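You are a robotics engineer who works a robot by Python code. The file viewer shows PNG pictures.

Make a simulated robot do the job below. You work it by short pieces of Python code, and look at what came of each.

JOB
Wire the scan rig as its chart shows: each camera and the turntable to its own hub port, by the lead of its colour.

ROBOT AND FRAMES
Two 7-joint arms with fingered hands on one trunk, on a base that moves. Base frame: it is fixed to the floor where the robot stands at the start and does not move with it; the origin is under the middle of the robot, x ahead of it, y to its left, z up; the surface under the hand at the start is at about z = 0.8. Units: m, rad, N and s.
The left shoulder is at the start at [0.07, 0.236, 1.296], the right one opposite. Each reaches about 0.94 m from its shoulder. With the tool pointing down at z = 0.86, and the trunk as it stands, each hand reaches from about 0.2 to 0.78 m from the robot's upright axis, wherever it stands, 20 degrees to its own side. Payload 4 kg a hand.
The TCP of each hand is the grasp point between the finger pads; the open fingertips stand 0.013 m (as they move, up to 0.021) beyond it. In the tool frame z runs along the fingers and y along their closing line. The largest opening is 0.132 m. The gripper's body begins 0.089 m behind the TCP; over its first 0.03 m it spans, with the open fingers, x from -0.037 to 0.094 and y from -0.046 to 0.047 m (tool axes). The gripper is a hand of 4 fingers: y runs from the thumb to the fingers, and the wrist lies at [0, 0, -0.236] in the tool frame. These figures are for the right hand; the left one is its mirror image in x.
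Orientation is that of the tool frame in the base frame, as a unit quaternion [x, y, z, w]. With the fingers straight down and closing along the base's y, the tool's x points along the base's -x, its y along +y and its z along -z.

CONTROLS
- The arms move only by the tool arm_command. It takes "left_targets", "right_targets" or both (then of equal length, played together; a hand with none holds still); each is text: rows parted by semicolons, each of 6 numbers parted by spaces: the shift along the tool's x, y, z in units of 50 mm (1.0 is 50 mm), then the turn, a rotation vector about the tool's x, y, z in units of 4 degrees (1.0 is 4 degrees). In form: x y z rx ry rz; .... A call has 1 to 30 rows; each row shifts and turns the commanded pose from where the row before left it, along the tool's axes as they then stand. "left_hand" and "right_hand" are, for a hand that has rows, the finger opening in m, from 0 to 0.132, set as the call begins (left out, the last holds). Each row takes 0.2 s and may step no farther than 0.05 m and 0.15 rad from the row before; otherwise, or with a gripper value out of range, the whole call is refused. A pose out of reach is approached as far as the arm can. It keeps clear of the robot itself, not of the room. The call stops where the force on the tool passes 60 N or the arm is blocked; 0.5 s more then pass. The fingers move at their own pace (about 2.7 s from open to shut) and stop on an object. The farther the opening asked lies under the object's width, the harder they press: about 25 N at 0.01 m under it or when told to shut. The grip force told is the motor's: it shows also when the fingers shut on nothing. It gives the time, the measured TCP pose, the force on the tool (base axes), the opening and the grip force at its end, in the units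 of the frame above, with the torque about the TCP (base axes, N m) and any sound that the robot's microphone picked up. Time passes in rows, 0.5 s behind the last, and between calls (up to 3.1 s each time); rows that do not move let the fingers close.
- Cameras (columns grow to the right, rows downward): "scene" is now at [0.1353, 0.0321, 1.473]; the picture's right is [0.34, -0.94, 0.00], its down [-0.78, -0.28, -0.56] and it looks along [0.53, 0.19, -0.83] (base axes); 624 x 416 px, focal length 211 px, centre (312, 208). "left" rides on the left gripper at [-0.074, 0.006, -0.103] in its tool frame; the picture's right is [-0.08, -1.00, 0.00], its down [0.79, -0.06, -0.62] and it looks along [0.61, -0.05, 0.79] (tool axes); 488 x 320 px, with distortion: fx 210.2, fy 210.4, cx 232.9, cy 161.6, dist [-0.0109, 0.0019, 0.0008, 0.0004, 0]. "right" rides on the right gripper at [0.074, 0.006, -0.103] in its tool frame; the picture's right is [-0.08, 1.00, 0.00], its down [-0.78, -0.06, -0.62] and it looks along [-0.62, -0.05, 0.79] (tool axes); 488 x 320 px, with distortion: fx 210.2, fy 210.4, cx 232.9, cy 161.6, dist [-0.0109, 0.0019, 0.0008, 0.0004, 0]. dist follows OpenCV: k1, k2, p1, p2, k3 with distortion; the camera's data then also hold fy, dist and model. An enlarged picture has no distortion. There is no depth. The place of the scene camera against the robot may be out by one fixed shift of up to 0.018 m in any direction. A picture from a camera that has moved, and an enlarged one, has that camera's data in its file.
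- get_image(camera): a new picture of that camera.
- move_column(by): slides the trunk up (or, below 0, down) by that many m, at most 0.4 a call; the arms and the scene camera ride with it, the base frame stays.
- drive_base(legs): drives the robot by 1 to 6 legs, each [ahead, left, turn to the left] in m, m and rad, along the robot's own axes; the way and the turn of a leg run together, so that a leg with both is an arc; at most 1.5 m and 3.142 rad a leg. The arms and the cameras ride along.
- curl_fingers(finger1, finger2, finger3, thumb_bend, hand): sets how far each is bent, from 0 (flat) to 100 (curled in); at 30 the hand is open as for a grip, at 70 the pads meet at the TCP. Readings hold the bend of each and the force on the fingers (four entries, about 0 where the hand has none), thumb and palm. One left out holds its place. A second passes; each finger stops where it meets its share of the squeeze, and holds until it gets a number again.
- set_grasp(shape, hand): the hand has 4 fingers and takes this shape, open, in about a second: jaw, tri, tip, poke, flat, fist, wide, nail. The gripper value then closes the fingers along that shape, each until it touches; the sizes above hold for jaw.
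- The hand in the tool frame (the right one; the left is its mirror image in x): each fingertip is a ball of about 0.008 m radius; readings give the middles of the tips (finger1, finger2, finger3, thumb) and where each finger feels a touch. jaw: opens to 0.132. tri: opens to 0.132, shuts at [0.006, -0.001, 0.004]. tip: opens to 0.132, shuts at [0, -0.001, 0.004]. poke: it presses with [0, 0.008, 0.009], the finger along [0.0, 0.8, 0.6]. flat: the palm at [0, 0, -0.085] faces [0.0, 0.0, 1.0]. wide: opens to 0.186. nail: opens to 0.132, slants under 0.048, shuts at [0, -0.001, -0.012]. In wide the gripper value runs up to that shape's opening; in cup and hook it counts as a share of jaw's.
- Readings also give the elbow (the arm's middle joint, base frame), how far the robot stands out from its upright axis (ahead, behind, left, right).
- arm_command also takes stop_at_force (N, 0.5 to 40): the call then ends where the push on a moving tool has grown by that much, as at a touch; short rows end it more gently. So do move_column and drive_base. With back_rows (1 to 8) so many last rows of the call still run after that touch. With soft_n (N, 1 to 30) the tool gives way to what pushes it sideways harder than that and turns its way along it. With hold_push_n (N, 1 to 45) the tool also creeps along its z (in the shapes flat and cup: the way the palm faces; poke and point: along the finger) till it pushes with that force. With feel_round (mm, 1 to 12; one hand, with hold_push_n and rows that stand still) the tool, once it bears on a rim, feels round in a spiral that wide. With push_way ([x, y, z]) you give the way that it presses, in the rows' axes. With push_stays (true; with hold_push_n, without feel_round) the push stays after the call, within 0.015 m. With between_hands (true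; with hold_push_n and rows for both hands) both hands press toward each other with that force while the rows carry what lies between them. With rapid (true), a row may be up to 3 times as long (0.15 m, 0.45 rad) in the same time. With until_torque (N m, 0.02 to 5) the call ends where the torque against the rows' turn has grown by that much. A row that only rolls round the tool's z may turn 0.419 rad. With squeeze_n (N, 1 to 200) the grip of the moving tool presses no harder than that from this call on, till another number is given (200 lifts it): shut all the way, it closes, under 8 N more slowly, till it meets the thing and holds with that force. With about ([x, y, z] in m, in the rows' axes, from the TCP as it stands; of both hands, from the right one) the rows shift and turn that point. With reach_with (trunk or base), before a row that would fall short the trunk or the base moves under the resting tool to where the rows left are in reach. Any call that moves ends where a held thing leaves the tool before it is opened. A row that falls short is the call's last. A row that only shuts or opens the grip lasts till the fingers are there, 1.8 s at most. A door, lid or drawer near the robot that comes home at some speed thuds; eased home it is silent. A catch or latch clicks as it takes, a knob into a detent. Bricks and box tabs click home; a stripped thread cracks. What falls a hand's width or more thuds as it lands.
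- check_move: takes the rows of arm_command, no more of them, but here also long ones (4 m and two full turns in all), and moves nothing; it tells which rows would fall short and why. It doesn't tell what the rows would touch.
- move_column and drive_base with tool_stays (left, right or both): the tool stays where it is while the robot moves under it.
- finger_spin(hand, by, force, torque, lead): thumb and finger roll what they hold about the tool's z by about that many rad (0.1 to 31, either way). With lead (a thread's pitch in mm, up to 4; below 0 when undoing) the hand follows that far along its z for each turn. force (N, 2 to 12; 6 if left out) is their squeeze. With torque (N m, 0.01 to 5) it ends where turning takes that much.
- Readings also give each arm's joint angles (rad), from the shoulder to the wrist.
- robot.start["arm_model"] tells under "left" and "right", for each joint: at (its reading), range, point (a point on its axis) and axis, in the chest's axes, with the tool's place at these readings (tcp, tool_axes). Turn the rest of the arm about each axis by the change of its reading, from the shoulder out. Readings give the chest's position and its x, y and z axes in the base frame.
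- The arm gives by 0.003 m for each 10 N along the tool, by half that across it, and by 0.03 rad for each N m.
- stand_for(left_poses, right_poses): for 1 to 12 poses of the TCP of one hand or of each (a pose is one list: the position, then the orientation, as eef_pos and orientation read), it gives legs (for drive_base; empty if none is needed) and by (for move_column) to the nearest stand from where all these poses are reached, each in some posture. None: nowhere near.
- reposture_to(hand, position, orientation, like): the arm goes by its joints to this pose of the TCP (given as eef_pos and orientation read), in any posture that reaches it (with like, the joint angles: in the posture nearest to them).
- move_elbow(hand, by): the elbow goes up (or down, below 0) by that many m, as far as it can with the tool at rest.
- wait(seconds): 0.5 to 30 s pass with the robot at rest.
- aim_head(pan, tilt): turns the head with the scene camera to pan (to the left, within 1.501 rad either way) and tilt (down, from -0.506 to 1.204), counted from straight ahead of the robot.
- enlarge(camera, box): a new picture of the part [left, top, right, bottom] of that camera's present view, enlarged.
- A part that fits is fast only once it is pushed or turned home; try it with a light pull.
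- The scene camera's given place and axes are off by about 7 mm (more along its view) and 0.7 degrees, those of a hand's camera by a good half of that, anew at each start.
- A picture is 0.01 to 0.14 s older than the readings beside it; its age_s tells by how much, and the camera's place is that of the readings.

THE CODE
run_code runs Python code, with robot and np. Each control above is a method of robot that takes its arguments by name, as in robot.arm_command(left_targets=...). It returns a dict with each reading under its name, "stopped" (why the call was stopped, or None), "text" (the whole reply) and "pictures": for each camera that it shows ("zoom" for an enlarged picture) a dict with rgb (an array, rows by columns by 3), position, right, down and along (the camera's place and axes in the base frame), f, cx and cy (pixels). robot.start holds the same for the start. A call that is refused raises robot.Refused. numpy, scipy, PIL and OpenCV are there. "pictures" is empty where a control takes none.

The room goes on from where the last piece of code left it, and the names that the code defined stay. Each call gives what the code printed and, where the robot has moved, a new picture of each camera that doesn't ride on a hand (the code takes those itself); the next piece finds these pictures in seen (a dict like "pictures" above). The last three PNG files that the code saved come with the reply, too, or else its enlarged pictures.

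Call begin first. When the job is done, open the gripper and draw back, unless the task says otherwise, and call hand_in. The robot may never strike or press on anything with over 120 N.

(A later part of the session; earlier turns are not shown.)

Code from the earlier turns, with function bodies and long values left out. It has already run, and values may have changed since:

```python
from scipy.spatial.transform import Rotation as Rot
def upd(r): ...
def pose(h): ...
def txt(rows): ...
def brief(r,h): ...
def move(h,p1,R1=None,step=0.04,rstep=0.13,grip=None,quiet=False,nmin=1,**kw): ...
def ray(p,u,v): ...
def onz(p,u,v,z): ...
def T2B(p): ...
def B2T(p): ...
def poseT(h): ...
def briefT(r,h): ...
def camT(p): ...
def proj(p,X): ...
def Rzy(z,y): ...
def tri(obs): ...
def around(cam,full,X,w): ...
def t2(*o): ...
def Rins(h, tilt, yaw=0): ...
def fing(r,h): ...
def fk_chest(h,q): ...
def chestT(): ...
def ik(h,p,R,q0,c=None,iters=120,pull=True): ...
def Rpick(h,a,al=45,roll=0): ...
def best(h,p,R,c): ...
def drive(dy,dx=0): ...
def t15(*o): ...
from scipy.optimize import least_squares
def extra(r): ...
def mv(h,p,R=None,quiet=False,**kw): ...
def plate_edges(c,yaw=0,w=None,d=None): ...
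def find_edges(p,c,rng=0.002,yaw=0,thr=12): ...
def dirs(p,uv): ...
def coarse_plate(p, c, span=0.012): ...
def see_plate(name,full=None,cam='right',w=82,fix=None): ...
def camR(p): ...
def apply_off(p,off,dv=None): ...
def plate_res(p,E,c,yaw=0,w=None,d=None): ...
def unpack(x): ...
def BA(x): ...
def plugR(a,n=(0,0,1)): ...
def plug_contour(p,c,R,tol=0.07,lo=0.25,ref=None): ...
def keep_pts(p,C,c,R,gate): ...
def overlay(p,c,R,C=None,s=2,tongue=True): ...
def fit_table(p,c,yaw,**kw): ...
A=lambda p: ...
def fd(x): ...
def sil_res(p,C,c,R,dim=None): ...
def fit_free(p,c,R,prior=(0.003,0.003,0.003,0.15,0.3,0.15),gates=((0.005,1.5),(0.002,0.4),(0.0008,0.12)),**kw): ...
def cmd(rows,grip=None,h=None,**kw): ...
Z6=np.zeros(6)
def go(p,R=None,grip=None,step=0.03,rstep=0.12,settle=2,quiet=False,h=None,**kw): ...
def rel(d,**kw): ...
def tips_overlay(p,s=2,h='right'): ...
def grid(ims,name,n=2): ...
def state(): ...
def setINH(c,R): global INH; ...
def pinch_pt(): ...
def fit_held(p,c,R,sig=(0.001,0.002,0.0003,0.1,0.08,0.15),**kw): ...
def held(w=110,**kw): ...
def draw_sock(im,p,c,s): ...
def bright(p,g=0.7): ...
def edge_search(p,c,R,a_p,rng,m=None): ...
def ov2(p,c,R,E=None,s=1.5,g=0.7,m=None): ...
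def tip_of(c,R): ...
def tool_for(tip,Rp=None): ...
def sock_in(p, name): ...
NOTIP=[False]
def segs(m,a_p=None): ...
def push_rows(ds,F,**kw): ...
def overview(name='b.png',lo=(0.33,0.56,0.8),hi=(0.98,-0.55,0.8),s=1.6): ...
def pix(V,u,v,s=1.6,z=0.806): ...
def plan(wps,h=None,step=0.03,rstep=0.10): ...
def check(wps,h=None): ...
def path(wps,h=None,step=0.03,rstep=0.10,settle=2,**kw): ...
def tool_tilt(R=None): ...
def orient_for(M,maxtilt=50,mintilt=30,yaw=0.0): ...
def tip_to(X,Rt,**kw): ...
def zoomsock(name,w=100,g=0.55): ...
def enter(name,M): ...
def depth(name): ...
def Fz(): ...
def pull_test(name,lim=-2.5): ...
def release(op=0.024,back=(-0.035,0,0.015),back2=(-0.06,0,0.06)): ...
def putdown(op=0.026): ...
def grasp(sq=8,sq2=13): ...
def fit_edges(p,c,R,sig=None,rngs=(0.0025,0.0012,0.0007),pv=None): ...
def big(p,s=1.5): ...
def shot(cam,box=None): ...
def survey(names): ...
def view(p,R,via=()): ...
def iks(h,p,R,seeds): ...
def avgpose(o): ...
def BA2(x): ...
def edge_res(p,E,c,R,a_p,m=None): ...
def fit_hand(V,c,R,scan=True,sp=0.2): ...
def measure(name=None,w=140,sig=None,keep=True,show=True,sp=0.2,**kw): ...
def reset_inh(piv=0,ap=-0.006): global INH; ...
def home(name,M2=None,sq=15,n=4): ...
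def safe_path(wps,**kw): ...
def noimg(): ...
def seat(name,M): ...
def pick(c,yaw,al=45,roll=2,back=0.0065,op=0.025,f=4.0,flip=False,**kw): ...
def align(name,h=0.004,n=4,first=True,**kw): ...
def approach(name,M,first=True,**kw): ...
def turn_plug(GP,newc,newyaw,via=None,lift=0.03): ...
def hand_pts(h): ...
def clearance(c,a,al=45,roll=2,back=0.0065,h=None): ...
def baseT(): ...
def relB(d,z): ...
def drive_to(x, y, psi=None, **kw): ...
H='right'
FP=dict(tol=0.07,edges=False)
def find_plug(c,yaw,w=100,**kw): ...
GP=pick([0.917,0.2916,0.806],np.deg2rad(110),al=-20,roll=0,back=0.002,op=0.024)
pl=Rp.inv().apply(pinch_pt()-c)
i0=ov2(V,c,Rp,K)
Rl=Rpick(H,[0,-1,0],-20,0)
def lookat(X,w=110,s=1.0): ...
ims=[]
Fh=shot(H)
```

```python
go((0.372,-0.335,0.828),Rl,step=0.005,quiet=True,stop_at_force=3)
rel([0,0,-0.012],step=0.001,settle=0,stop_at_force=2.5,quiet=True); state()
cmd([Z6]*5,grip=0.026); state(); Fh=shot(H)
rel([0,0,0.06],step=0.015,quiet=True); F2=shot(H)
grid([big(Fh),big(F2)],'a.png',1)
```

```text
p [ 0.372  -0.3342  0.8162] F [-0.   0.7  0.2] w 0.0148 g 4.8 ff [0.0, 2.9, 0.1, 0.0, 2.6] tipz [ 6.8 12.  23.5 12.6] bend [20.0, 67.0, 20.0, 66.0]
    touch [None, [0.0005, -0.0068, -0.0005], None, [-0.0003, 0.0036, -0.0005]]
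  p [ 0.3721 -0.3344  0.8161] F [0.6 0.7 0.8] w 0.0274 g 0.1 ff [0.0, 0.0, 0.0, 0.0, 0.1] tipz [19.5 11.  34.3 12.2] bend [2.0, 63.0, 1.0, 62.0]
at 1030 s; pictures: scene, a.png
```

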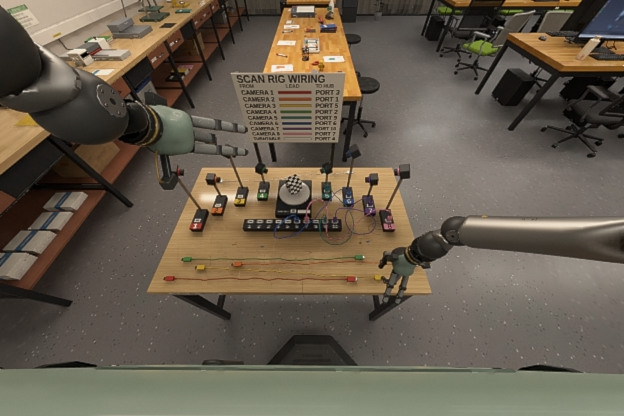

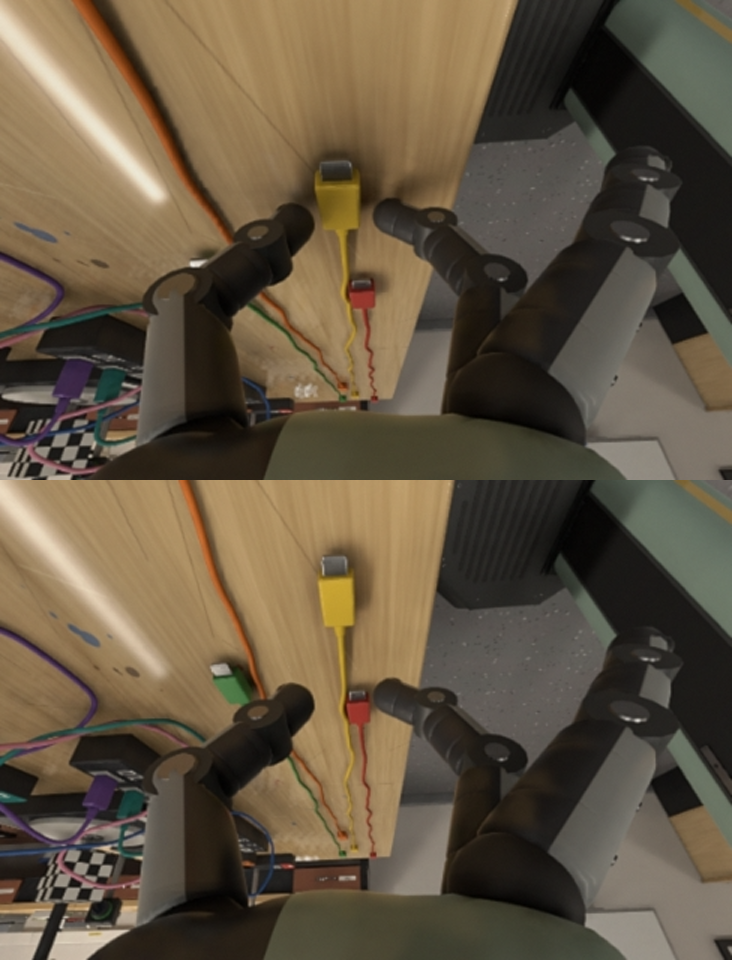

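```python
safe_path([((0.39,-0.34,1.05),Rl),(relB((0.50,-0.22),1.25),Rins(H,30)),(relB((0.53,-0.22),1.33),Rins(H,35))])
drive_to(-0.02,0.95); drive_to(1.08,0.96)
r=upd(robot.drive_base(legs=[[0,0,-0.8]])); print(baseT(),r['stopped'])
drive_to(*baseT()[0],psi=-np.pi/2)
r=upd(robot.move_column(by=-0.07))
r=upd(robot.aim_head(pan=-0.25,tilt=0.9))
a=np.array([np.cos(np.deg2rad(102)),np.sin(np.deg2rad(102)),0]); Rg=Rpick(H,a,-15,0)
safe_path([((0.895,0.45,1.15),Rg)])
safe_path([((0.89,0.43,1.0),Rg),((0.885,0.42,0.89),Rg)],step=0.02,stop_at_force=5)
Fh=shot(H); V1=lookat((0.87,0.40,0.9),170)
grid([big(V1,1.2),big(Fh,1.56)],'a.png',1)
```

```text
t 1035.8 right T [ 0.4949 -0.2944  1.3293] y [-0.     1.    -0.002] z [ 0.575 -0.002 -0.818] F [0.3 0.1 0.1] w 0.0277 g 0.0 stop None
   q [2.346, 0.857, -1.991, 2.33, -1.281, -0.127, 1.431] elbow [ 0.23 -0.56  1.63]
base (array([-0.0187,  0.957 ]), 0.0010000000000000009) None [0.555, 0.288, 0.589, 0.557]
base (array([1.0649, 0.9531]), -0.013000000000000012) None [0.555, 0.288, 0.59, 0.556]
(array([1.0595, 0.9534]), -0.8) None
base (array([1.063 , 0.9588]), -1.564) None [0.555, 0.288, 0.591, 0.555]
t 1058.5 right T [0.8949 0.4489 1.152 ] y [0.978 0.209 0.002] z [ 0.056 -0.253 -0.966] F [ 0.2  0.  -0.4] w 0.0277 g 0.1 stop None
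   q [2.115, 0.709, -2.032, 2.155, -1.173, 0.042, 1.204] elbow [0.62 0.63 1.52]
t 1069.7 right T [0.8826 0.4193 0.8914] y [0.978 0.209 0.   ] z [ 0.055 -0.254 -0.966] F [-1.1  0.2 -1. ] w 0.0277 g 0.2 stop None
   q [1.55, 0.599, -2.208, 1.766, -0.766, -0.342, 0.883] elbow [0.65 0.58 1.36]
at 1070 s; pictures: scene, a.png
```

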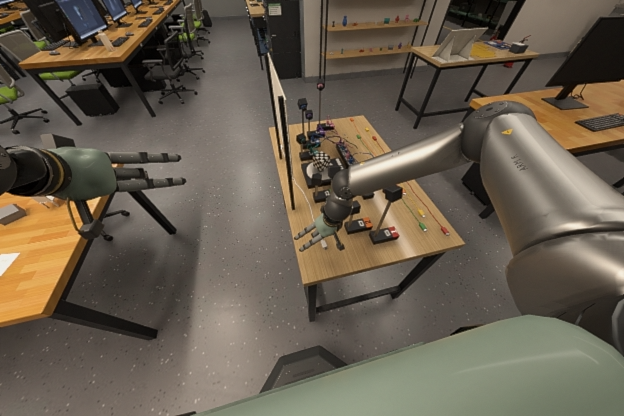

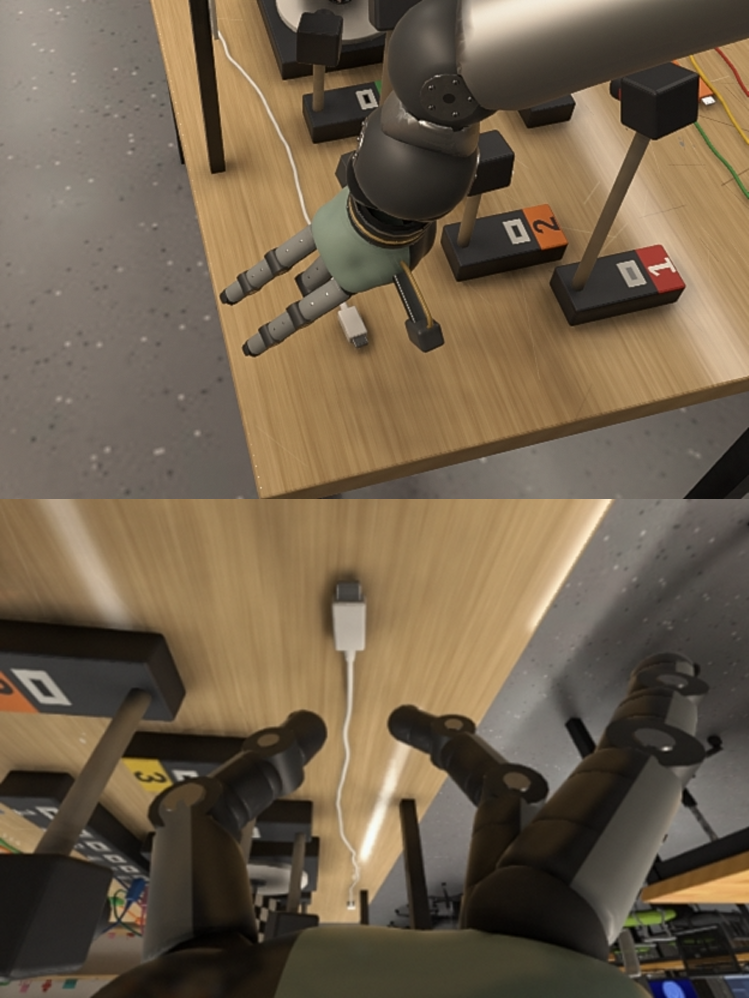

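```python
c0=onz(Fh,349/1.56,(626-499)/1.56,0.812); print(c0); ims=[]
for tol in (0.025,0.04):
    FP.update(tol=tol,edges=False)
    c,Rp,V,K,rms=find_plug(c0,np.deg2rad(102),w=100); a=Rp.apply([1,0,0]); print(c,np.rad2deg(np.arctan2(a[1],a[0])),rms,len(K)); ims.append(ov2(V,c,Rp,K))
grid(ims,'a.png',1)
```

```text
[0.8789 0.4183 0.812 ]
[0.8792 0.4166 0.806 ] 96.42200497559146 0.050534856794872546 23
[0.8792 0.4167 0.806 ] 96.42833916055122 0.04998505471467442 23
at 1070 s; pictures: a.png
```

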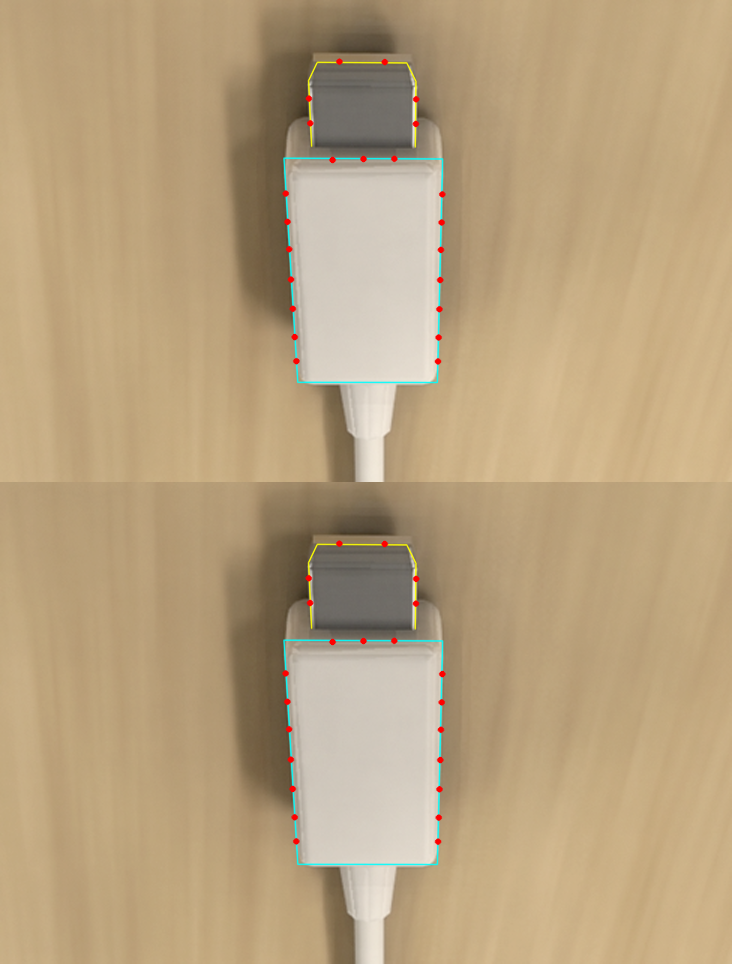

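```python
FP.update(tol=0.035,edges=False)
GP=pick(c,np.deg2rad(96.4),al=-15,roll=0.5,back=0.002,op=0.025)
c,Rp,V,K,rms=find_plug(GP[0],np.deg2rad(96.4),w=130); pl=Rp.inv().apply(pinch_pt()-c); print('pinch',(pl*1000).round(1),rms)
i0=ov2(V,c,Rp,K)
if pl[2]<0.0068 and abs(pl[0]+0.002)<0.003:
    cmd([Z6]*6,grip=0.0,squeeze_n=7); state()
    rel([0,0,0.03],step=0.005,quiet=True); cmd([Z6]*4,grip=0.0,squeeze_n=11); state()
Fh=shot(H); grid([i0,big(Fh)],'a.png',1)
```

```text
Traceback (most recent call last):
  File "code130", line 2, in <module>
    GP=pick(c,np.deg2rad(96.4),al=-15,roll=0.5,back=0.002,op=0.025)
  File "code81", line 8, in pick
    c,Rp,V,K,yaw,Rg,tgt=look(c,yaw,100 if pinch_pt()[2]>0.85 else 120); print('plug',c,'yaw %.1f'%np.rad2deg(yaw))
                        ~~~~^^^^^^^^^^^^^^^^^^^^^^^^^^^^^^^^^^^^^^^^^^
  File "code81", line 5, in look
    if rms>(0.6 if flip else 0.25) or len(K)<(8 if flip else 14): grid([ov2(V,c,Rp,K)],'a.png',1); raise RuntimeError('bad fit %.2f'%rms)
                                                                                                   ^^^^^^^^^^^^^^^^^^^^^^^^^^^^^^^^^^^^^^
RuntimeError: bad fit 0.02
at 1070 s; pictures: a.png
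```

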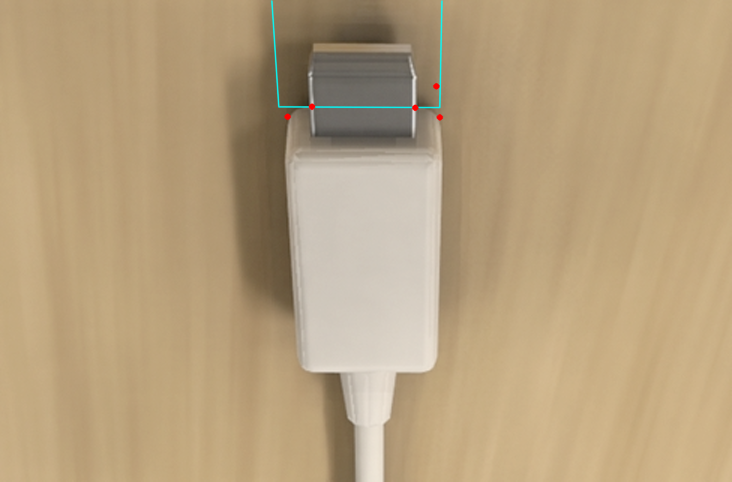

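```python
def find_plug(c,yaw,w=100,**kw):
    full=shot(H); c=np.array([c[0],c[1],0.806]); V=around(H,full,c,w); R=plugR([np.cos(yaw),np.sin(yaw),0])
    starts=[]
    for tol in (0.035,0.06):
        try:
            c1,R1,K,rms=fit_table(V,c,yaw,tol=tol)
            if np.linalg.norm(c1-c)<0.014 and (R.inv()*R1).magnitude()<0.6: starts.append((c1,R1))
        except Exception as e: pass
    starts+=[(c+R.apply([da,dl,0]),R) for da,dl in ((0,0),(0.002,0),(-0.002,0),(0,0.0012),(0,-0.0012))]
    old=NOTIP[0]; NOTIP[0]=False; out=[]
    for c1,R1 in starts:
        x=np.zeros(3); mk=lambda x:(c1+[x[0],x[1],0],Rot.from_rotvec([0,0,x[2]])*R1)
        try:
            for rng in (0.002,0.0008):
                E=edge_search(V,*mk(x),None,rng)
                f=least_squares(lambda x:edge_res(V,E,*mk(x),None)*1000,x,loss='cauchy',f_scale=0.15,x_scale=0.001); x=f.x
            out.append((np.sum(np.exp(-(f.fun/0.2)**2)),*mk(x),V,E,np.median(np.abs(f.fun))))
        except Exception as e: pass
    NOTIP[0]=old
    return max(out,key=lambda o:o[0])[1:]
GP=pick([0.8792,0.4166,0.806],np.deg2rad(96.4),al=-15,roll=0.5,back=0.002,op=0.025)
c,Rp,V,K,rms=find_plug(GP[0],np.deg2rad(96.4),w=130); pl=Rp.inv().apply(pinch_pt()-c); print('pinch',(pl*1000).round(1),rms)
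i0=ov2(V,c,Rp,K)
if pl[2]<0.0068 and abs(pl[0]+0.002)<0.003:
    cmd([Z6]*6,grip=0.0,squeeze_n=7); state()
    rel([0,0,0.03],step=0.005,quiet=True); cmd([Z6]*4,grip=0.0,squeeze_n=11); state()
Fh=shot(H); grid([i0,big(Fh)],'a.png',1)
```

```text
plug [0.8792 0.4166 0.806 ] yaw 96.4
  !! stopped in row 7 (right hand): the force on the tool changed by as much as was asked; the commanded pose now lies on the row's line, as far along as the tool got
  p [0.8786 0.4177 0.8155] F [0.3 0.4 0.4] w 0.026 g 0.1 ff [0.0, 0.0, 0.0, 0.0, 0.0] tipz [20.1 10.3 33.3 12.8] bend [1.0, 62.0, 1.0, 62.0]
pinch [-1.4 -0.4  4.7] 0.09286404497549275
  p [0.8784 0.4181 0.816 ] F [0.5 0.2 1.3] w 0.0133 g 3.3 ff [0.1, 4.1, 0.1, 0.0, 4.5] tipz [12.9 10.7 26.5 11.2] bend [12.0, 66.0, 12.0, 66.0]
    touch [None, [-0.0006, -0.0066, -0.0003], None, [0.0013, 0.0071, 0.0006]]
  p [0.8788 0.4168 0.8443] F [-0.2 -0.7 -0.5] w 0.0132 g 5.2 ff [0.2, 4.7, 0.0, 0.0, 4.7] tipz [40.3 39.  49.3 39.5] bend [15.0, 66.0, 21.0, 66.0]
    touch [None, [-0.0005, -0.006, 0.0005], None, [0.0, 0.0083, 0.0002]]
at 1081 s; pictures: scene, a.png
```

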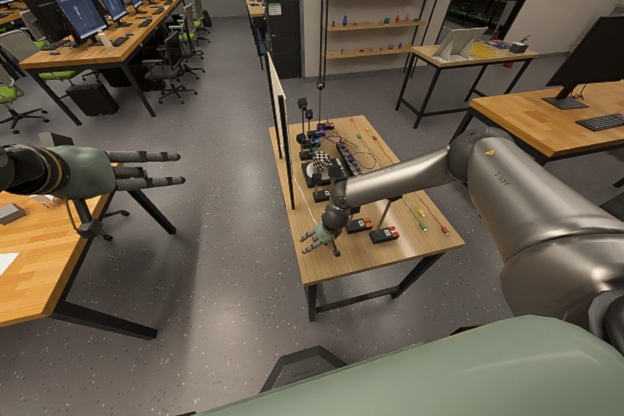

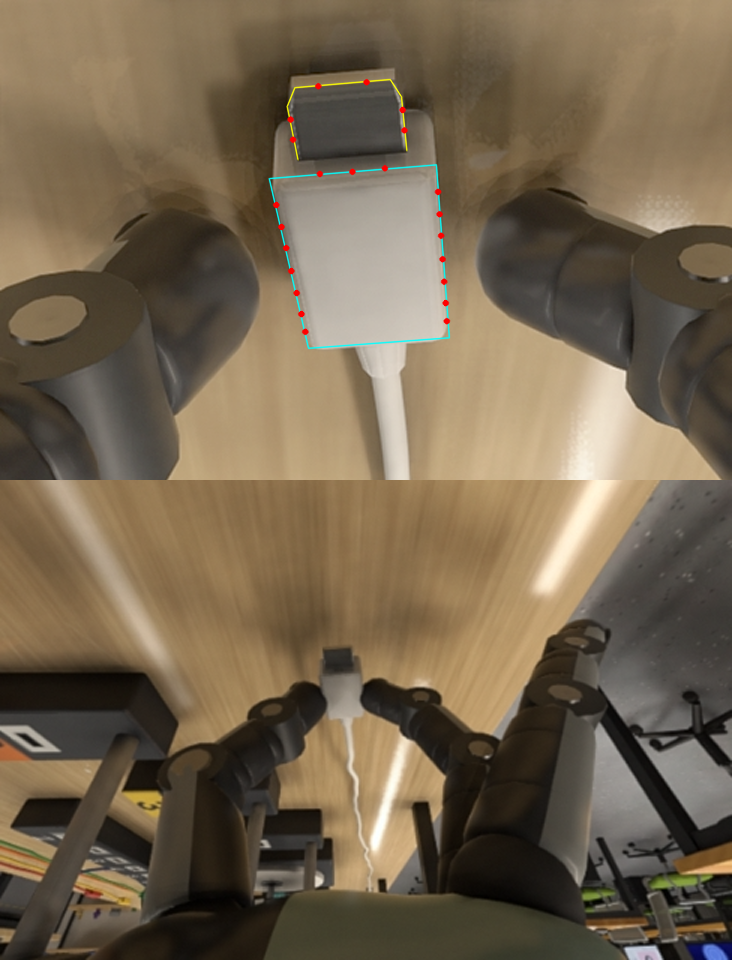

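```python
Rc=Rpick(H,[0,1,0],-25,0)
safe_path([((0.905,0.43,1.05),poseT(H)[1]),((0.915,0.43,1.2),Rc)],step=0.012,stop_at_force=4); state()
safe_path([((0.915,0.42,1.50),Rc)],step=0.012,stop_at_force=4); state()
r=upd(robot.move_column(by=0.075)); print(r['stopped'],poseT(H)[0])
r=upd(robot.aim_head(pan=-0.25,tilt=0.65))
V1=lookat((0.92,0.3,0.95),200); Fh=shot(H)
grid([big(V1,1.2),big(Fh,1.56)],'a.png',1)
```

```text
t 1096.6 right T [0.9156 0.4314 1.2026] y [1.    0.004 0.003] z [ 0.004 -0.432 -0.902] F [ 0.5 -0.1 -0.8] w 0.0125 g 5.0 stop None
   q [2.19, 0.63, -1.957, 2.217, -1.257, -0.056, 1.552] elbow [0.65 0.63 1.55]
  p [0.9156 0.4314 1.2026] F [ 0.5 -0.1 -0.8] w 0.0125 g 5.0 ff [0.0, 4.7, 0.0, 0.0, 4.7] tipz [391.7 397.5 410.6 398.2] bend [16.0, 66.0, 22.0, 66.0]
    touch [None, [0.0011, -0.0055, -0.0003], None, [-0.0002, 0.0085, -0.0008]]
t 1109.5 right T [0.9143 0.4211 1.4988] y [1.    0.005 0.002] z [ 0.004 -0.423 -0.906] F [-0.4 -0.3 -0.5] w 0.0126 g 5.3 stop None
   q [2.81, 0.405, -2.103, 1.639, -1.361, 0.712, 1.112] elbow [0.71 0.76 1.69]
  p [0.9143 0.4211 1.4988] F [-0.4 -0.3 -0.5] w 0.0126 g 5.3 ff [0.0, 5.6, 0.1, 0.0, 5.4] tipz [688.1 694.  706.5 694.4] bend [16.0, 66.0, 22.0, 66.0]
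    touch [None, [0.0008, -0.0053, -0.0004], None, [0.0009, 0.0081, 0.0004]]
None [0.9131 0.4208 1.5716]
at 1114 s; pictures: scene, a.png
```

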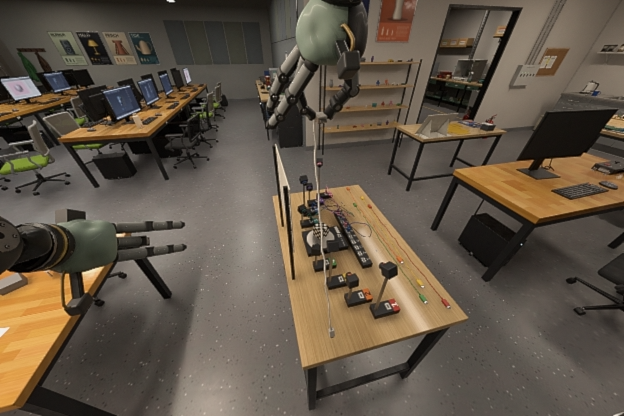

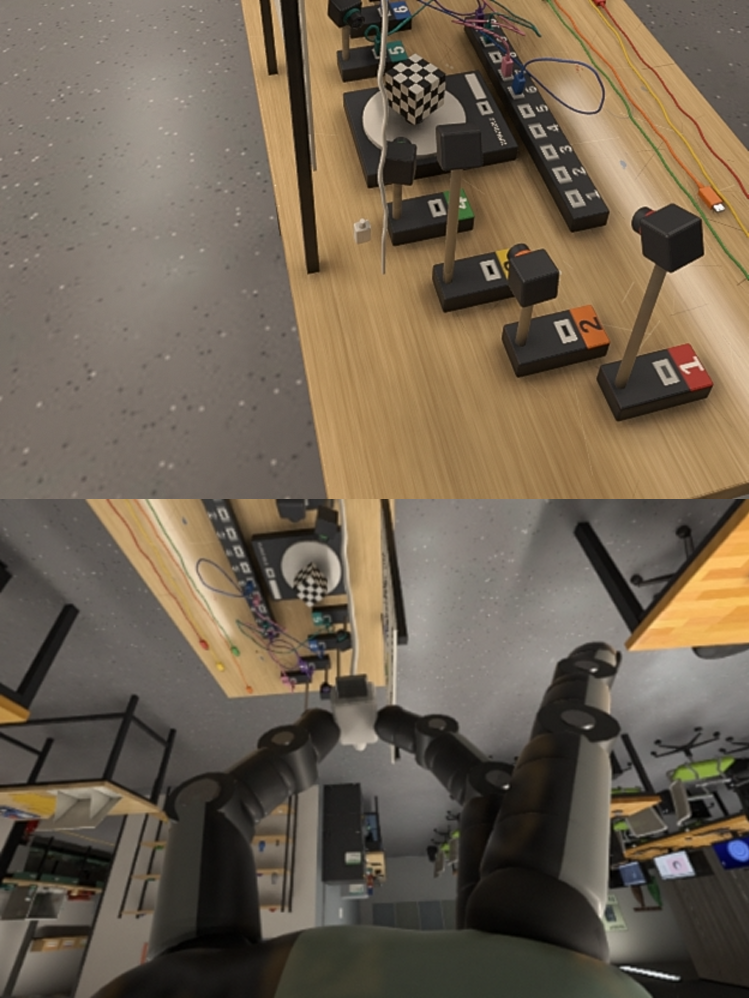

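```python
r=upd(robot.wait(seconds=5))
V1=lookat((0.915,0.39,0.88),110)
grid([big(V1,1.2)],'a.png',1)
```

```text
at 1123 s; pictures: scene, a.png
```

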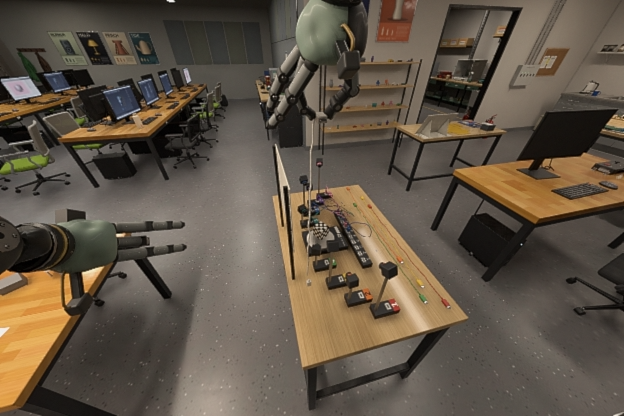

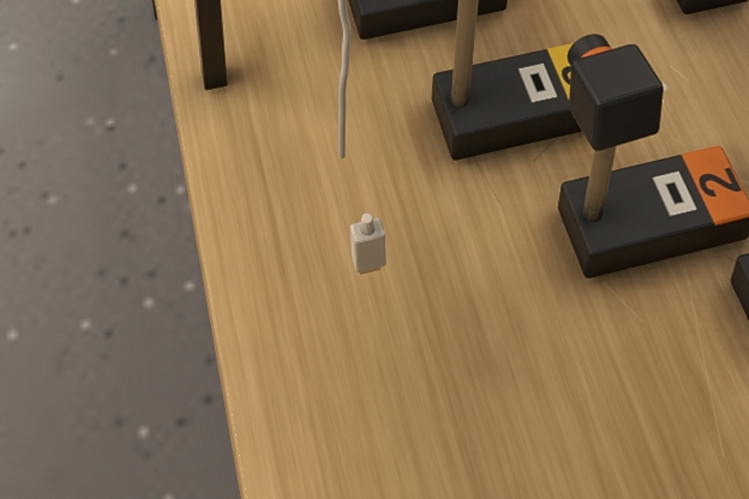

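```python
rel([0,0,-0.066],step=0.005,quiet=True); r=upd(robot.wait(seconds=3)); V0=lookat((0.915,0.39,0.85),110)
rel([0,0,0.07],step=0.003,quiet=True); r=upd(robot.wait(seconds=1)); V1=lookat((0.915,0.39,0.85),110)
r=upd(robot.wait(seconds=0.5)); V2=lookat((0.915,0.39,0.85),110)
grid([V0['rgb'],V1['rgb'],V2['rgb']],'a.png',2); state()
```

```text
p [0.9141 0.4197 1.5734] F [ 0.3  0.4 -0.8] w 0.0128 g 5.1 ff [0.0, 5.3, 0.0, 0.1, 5.3] tipz [762.7 768.6 781.1 769. ] bend [16.0, 66.0, 22.0, 66.0]
    touch [None, [0.001, -0.0042, -0.0002], None, [0.0005, 0.0087, -0.0007]]
at 1142 s; pictures: scene, a.png
```

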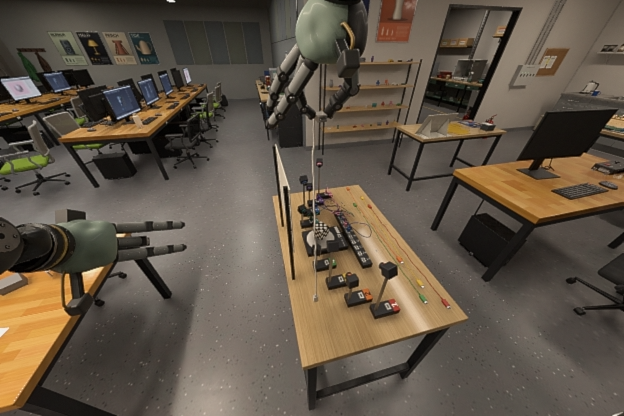

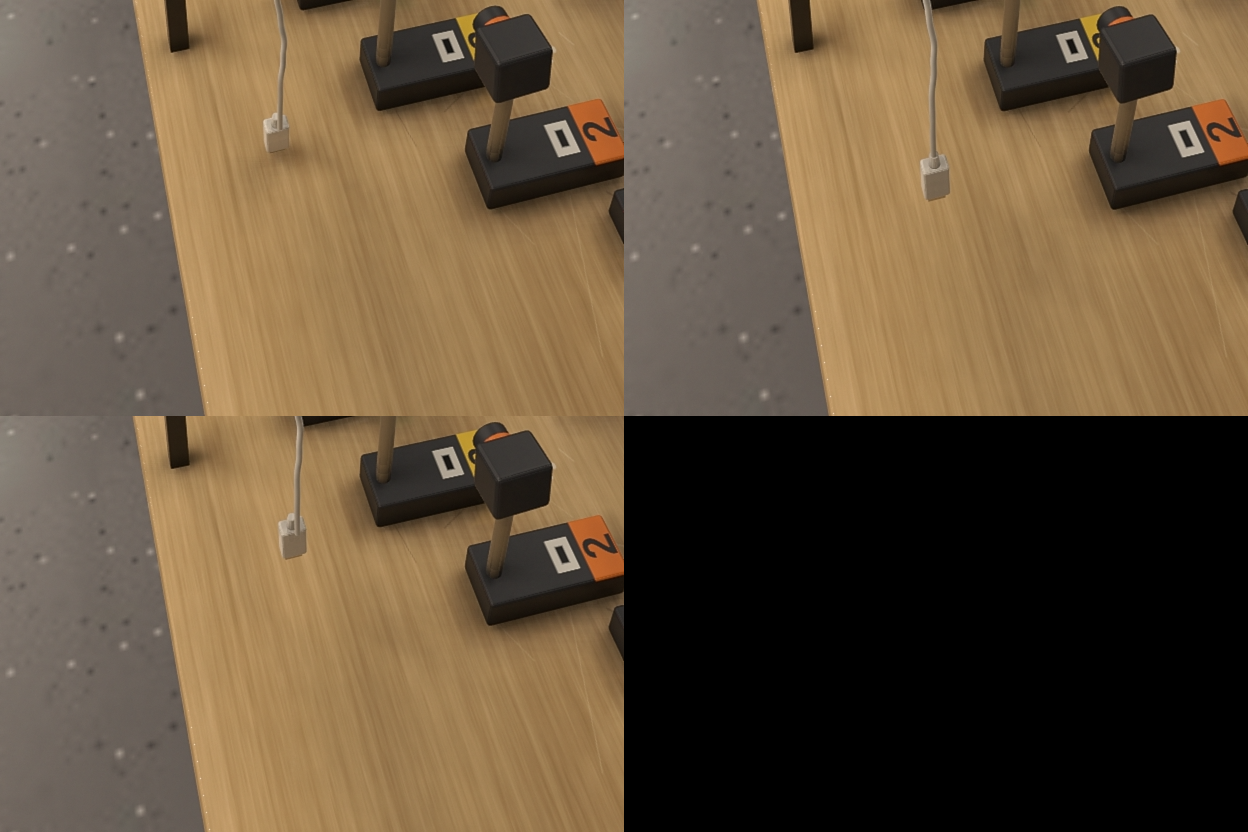

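```python
for y in (0.30,0.33,0.36,0.39): print(y,[clearance([x,y,0.806],[0,1,0]) for x in (0.48,0.50,0.52)])
safe_path([((0.905,0.48,1.585),Rc)],step=0.004); state()
r=upd(robot.drive_base(legs=[[0,0,0.785]])); print(baseT(),r['stopped'],r['right_width'])
drive_to(*baseT()[0],psi=0.0); state()
drive_to(-0.0,0.94); state()
safe_path([(relB((0.47,-0.12),1.575),Rl)],step=0.006,rstep=0.05); state()
drive_to(0.0,0.47); state()
r=upd(robot.aim_head(pan=-0.2,tilt=0.9))
r=upd(robot.wait(seconds=3))
p=poseT(H)[0]; V1=lookat((p[0],p[1],0.86),130); print(p)
grid([big(V1,1.5)],'a.png',1)
```

```text
0.3 [(np.float64(0.0202), 'idle', 'hub'), (np.float64(0.0091), 'idle', 'hub'), (np.float64(0.0026), 'idle', 'hub')]
0.33 [(np.float64(0.044700000000000004), 'idle', 'hub'), (np.float64(0.0343), 'idle', 'hub'), (np.float64(0.026600000000000002), 'idle', 'hub')]
0.36 [(np.float64(0.0517), 'idle', 'c1'), (np.float64(0.0517), 'idle', 'c1'), (np.float64(0.0359), 'idle', 'c2')]
0.39 [(np.float64(0.0232), 'idle', 'c1'), (np.float64(0.0232), 'idle', 'c1'), (np.float64(0.0232), 'idle', 'c1')]
t 1149.3 right T [0.9044 0.4825 1.5873] y [ 1.    -0.003 -0.007] z [-0.008 -0.418 -0.908] F [0.7 0.  0. ] w 0.0128 g 5.1 stop None
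   q [2.944, 0.466, -2.08, 1.78, -1.405, 0.787, 1.164] elbow [0.7  0.81 1.77]
  p [0.9044 0.4825 1.5873] F [0.7 0.  0. ] w 0.0128 g 5.1 ff [0.1, 5.3, 0.0, 0.0, 5.3] tipz [775.9 782.4 794.2 783. ] bend [16.0, 66.0, 22.0, 66.0]
    touch [None, [0.0003, -0.0042, 0.0002], None, [0.0005, 0.0084, -0.0006]]
(array([1.061 , 0.9564]), -0.796) None 0.0128
base (array([1.0606, 0.9592]), 0.007000000000000006) None [0.55, 0.288, 0.59, 0.444]
  p [1.5358 0.798  1.5862] F [-0.6  0.6 -0.1] w 0.0128 g 4.1 ff [0.0, 5.4, 0.0, 0.0, 5.1] tipz [775.  781.3 793.2 781.9] bend [16.0, 66.0, 22.0, 66.0]
    touch [None, [0.0004, -0.0051, -0.0002], None, [-0.0003, 0.0075, 0.0]]
base (array([0.0032, 0.9199]), 0.03699999999999998) None [0.552, 0.288, 0.59, 0.443]
  p [0.4867 0.7762 1.5859] F [-0.  -0.4 -0.5] w 0.0138 g 5.0 ff [0.1, 5.1, 0.0, 0.0, 5.2] tipz [774.7 781.  792.9 781.6] bend [16.0, 66.0, 22.0, 66.0]
    touch [None, [0.0008, -0.0054, -0.0005], None, [-0.0003, 0.0079, -0.0012]]
t 1168.9 right T [0.4747 0.818  1.5755] y [-1.     0.004 -0.001] z [ 0.002  0.345 -0.938] F [-0.7 -0.2  0.3] w 0.0138 g 4.4 stop None
   q [2.822, 0.464, -2.21, 1.569, -1.21, 1.244, -0.372] elbow [0.21 0.56 1.76]
  p [0.4747 0.818  1.5755] F [-0.7 -0.2  0.3] w 0.0138 g 4.4 ff [0.0, 5.1, 0.0, 0.0, 5.1] tipz [766.3 770.5 781.1 771. ] bend [16.0, 66.0, 22.0, 66.0]
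    touch [None, [0.0009, -0.0056, -0.0002], None, [-0.0003, 0.0076, -0.0011]]
base (array([0.0061, 0.4695]), 0.025999999999999968) None [0.551, 0.288, 0.593, 0.448]
  p [0.4687 0.3644 1.5764] F [-0.5  1.  -0.1] w 0.0138 g 5.1 ff [0.0, 5.1, 0.0, 0.0, 5.1] tipz [767.4 771.4 782.  771.8] bend [16.0, 66.0, 22.0, 66.0]
    touch [None, [0.0007, -0.0056, -0.0006], None, [0.0004, 0.0078, 0.0003]]
[0.4689 0.363  1.5769]
at 1177 s; pictures: scene, a.png
```

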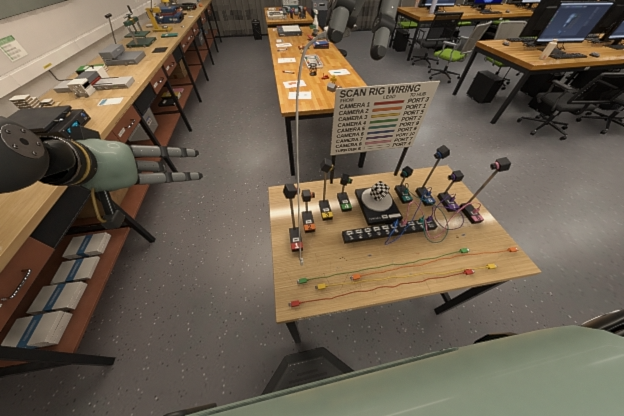

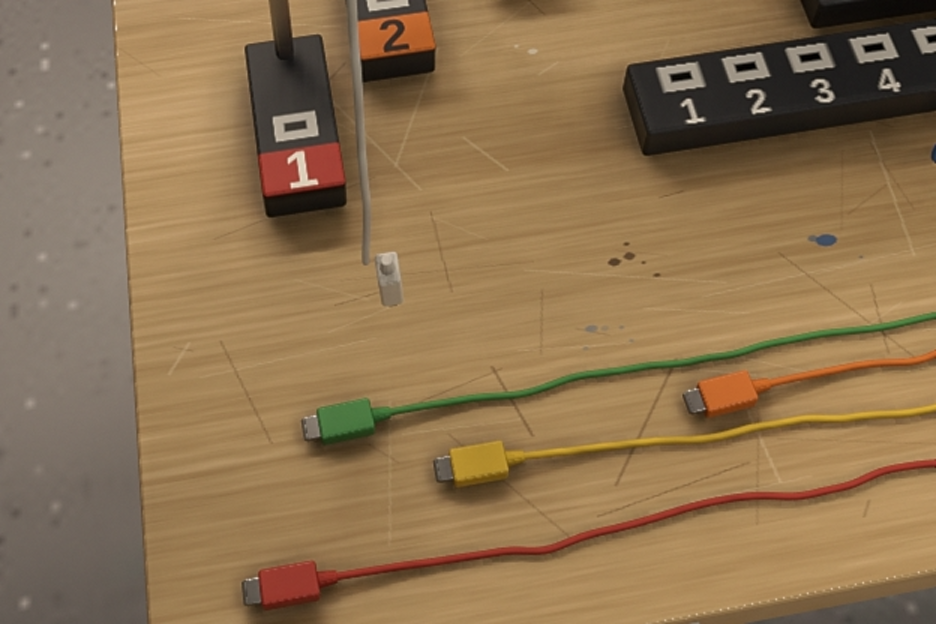

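```python
drive_to(0.01,0.42,tool_stays='right')
safe_path([((0.502,0.40,1.55),Rl)],step=0.005); r=upd(robot.wait(seconds=2))
ims=[]
for y,z in ((0.37,1.52),(0.32,1.508),(0.27,1.50),(0.235,1.494)):
    go((0.502,y,z),Rl,step=0.005,quiet=True); V=lookat((0.50,0.37,0.81),100); ims.append(V['rgb'])
grid(ims,'a.png',2); state()
```

```text
base (array([0.0061, 0.4136]), 0.025999999999999968) None [0.55, 0.288, 0.591, 0.43]
t 1186.1 right T [0.5017 0.399  1.5499] y [-1.     0.001  0.002] z [-0.001  0.346 -0.938] F [ 0.2 -0.4 -0.4] w 0.0134 g 5.2 stop None
   q [2.644, 0.333, -2.049, 1.477, -1.133, 1.138, -0.202] elbow [0.26 0.1  1.75]
  p [0.5017 0.236  1.495 ] F [-0.1  0.7 -0.2] w 0.0134 g 5.3 ff [0.0, 4.8, 0.0, 0.0, 4.8] tipz [685.9 690.  700.5 690.4] bend [16.0, 66.0, 22.0, 66.0]
    touch [None, [0.0007, -0.0059, 0.0], None, [0.0001, 0.0073, -0.0001]]
at 1202 s; pictures: scene, a.png
```

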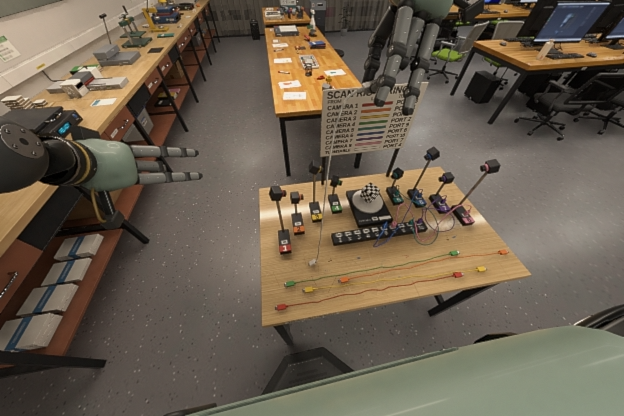

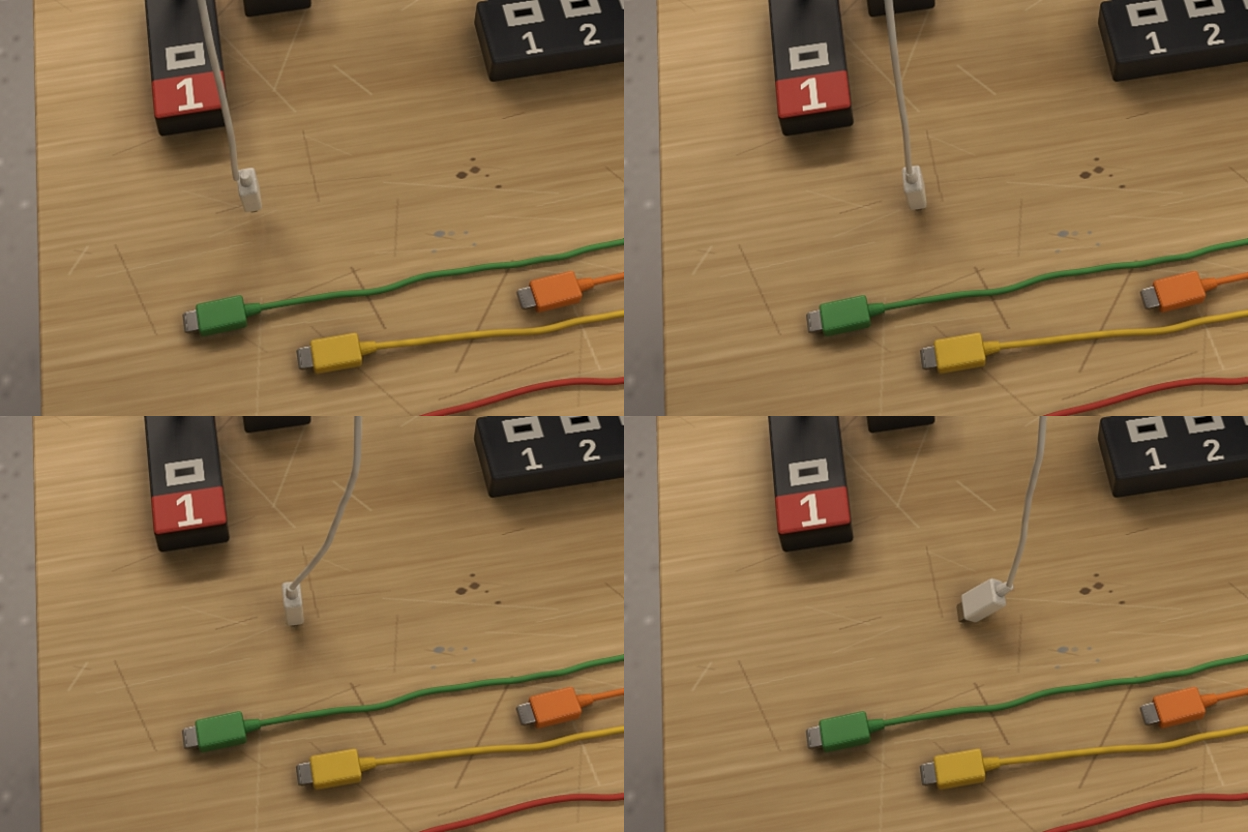

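```python
safe_path([((0.502,0.18,1.465),Rl),((0.50,0.13,1.42),Rl)],step=0.006)
drive_to(0.01,0.12,tool_stays='right')
safe_path([((0.495,-0.03,1.27),Rl),((0.487,-0.165,1.11),Rl)],step=0.01)
drive_to(0.0,-0.08,psi=0.0,tool_stays='right'); state()
Rl2=Rpick(H,[0,-1,0],-15,9)
safe_path([((0.482,-0.29,0.95),Rl2),((0.48,-0.345,0.87),Rl2)],step=0.01)
r=upd(robot.aim_head(pan=0.0,tilt=0.95))
OV=overview(); Fh=shot(H); grid([big(Fh)],'a.png',1)
```

```text
t 1210.8 right T [0.5004 0.1289 1.4194] y [-1.     0.004  0.001] z [ 0.     0.344 -0.939] F [-0.3 -0.6  0.1] w 0.0134 g 4.9 stop None
   q [2.735, 0.869, -2.438, 1.754, -1.297, 0.925, -0.752] elbow [ 0.21 -0.06  1.67]
base (array([0.0072, 0.1248]), 0.022999999999999965) None [0.551, 0.288, 0.591, 0.428]
t 1228.4 right T [ 0.4876 -0.1658  1.1081] y [-1.     0.004 -0.001] z [ 0.002  0.345 -0.938] F [0.6 0.4 1.1] w 0.0124 g 5.0 stop None
   q [1.901, 1.18, -2.173, 1.927, -1.005, 0.269, -0.792] elbow [ 0.25 -0.42  1.49]
base (array([ 0.0042, -0.0743]), 0.0010000000000000009) None [0.55, 0.288, 0.589, 0.515]
  p [ 0.4877 -0.1665  1.1079] F [-0.5  0.8 -0.5] w 0.0125 g 4.7 ff [0.0, 5.3, 0.0, 0.0, 5.4] tipz [299.1 302.9 313.7 303.3] bend [16.0, 66.0, 22.0, 66.0]
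    touch [None, [-0.0001, -0.0046, 0.0004], None, [-0.0001, 0.0081, 0.0001]]
t 1241.6 right T [ 0.4803 -0.3464  0.8722] y [-0.989 -0.     0.15 ] z [-0.145  0.257 -0.955] F [0.5 0.6 0. ] w 0.0124 g 4.9 stop None
   q [1.351, 0.723, -2.203, 1.382, -0.717, 0.26, -0.833] elbow [ 0.34 -0.52  1.38]
at 1243 s; pictures: scene, b.png, a.png
```

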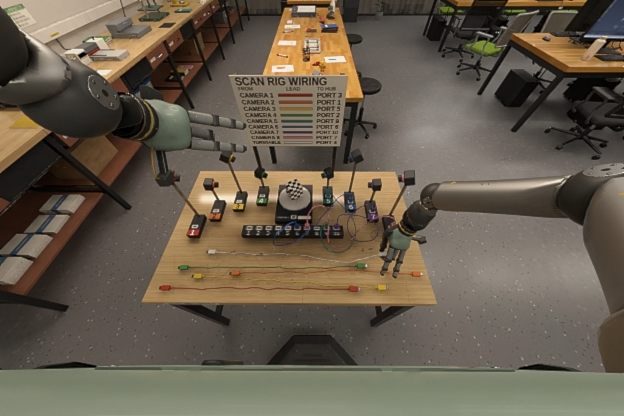

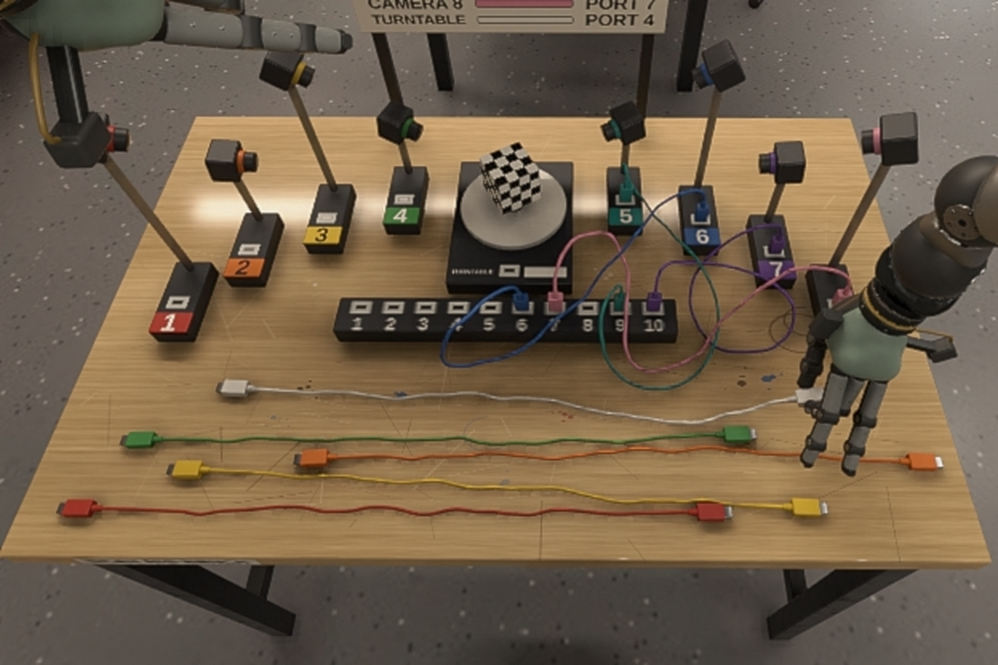

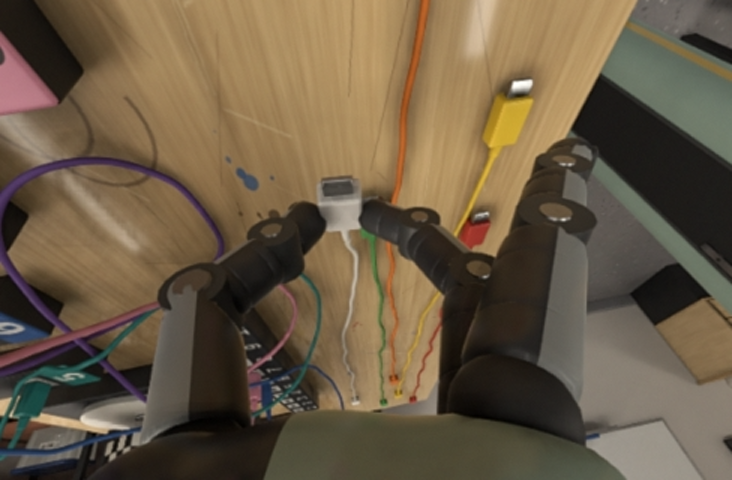

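```python
go((0.48,-0.355,0.828),Rl2,step=0.005,quiet=True,stop_at_force=3)
rel([0,0,-0.012],step=0.001,settle=0,stop_at_force=2.5,quiet=True); state()
cmd([Z6]*5,grip=0.026); state(); Fh=shot(H)
rel([0,0,0.06],step=0.015,quiet=True); F2=shot(H)
grid([big(Fh),big(F2)],'a.png',1)
print(pix(OV,234,388))
```

```text
!! stopped in row 13 (right hand): the force on the tool changed by as much as was asked; the commanded pose now lies on the row's line, as far along as the tool got
  p [ 0.479 -0.356  0.82 ] F [-0.3 -0.4  1.5] w 0.0137 g 7.0 ff [0.0, 7.4, 0.1, 0.1, 7.2] tipz [29.  17.  34.6 12.6] bend [15.0, 67.0, 25.0, 66.0]
    touch [None, [0.0004, -0.0053, 0.0002], None, [0.0005, 0.0079, -0.0007]]
  p [ 0.4817 -0.3558  0.8208] F [ 0.6 -0.3  2.2] w 0.028 g 0.1 ff [0.0, 0.1, 0.0, 0.0, 2.7] tipz [36.8 19.3 53.7 13.2] bend [5.0, 62.0, 1.0, 62.0]
    touch [None, None, None, [0.0063, -0.0028, 0.0115]]
[0.5073 0.3482 0.806 ]
at 1253 s; pictures: scene, a.png
```

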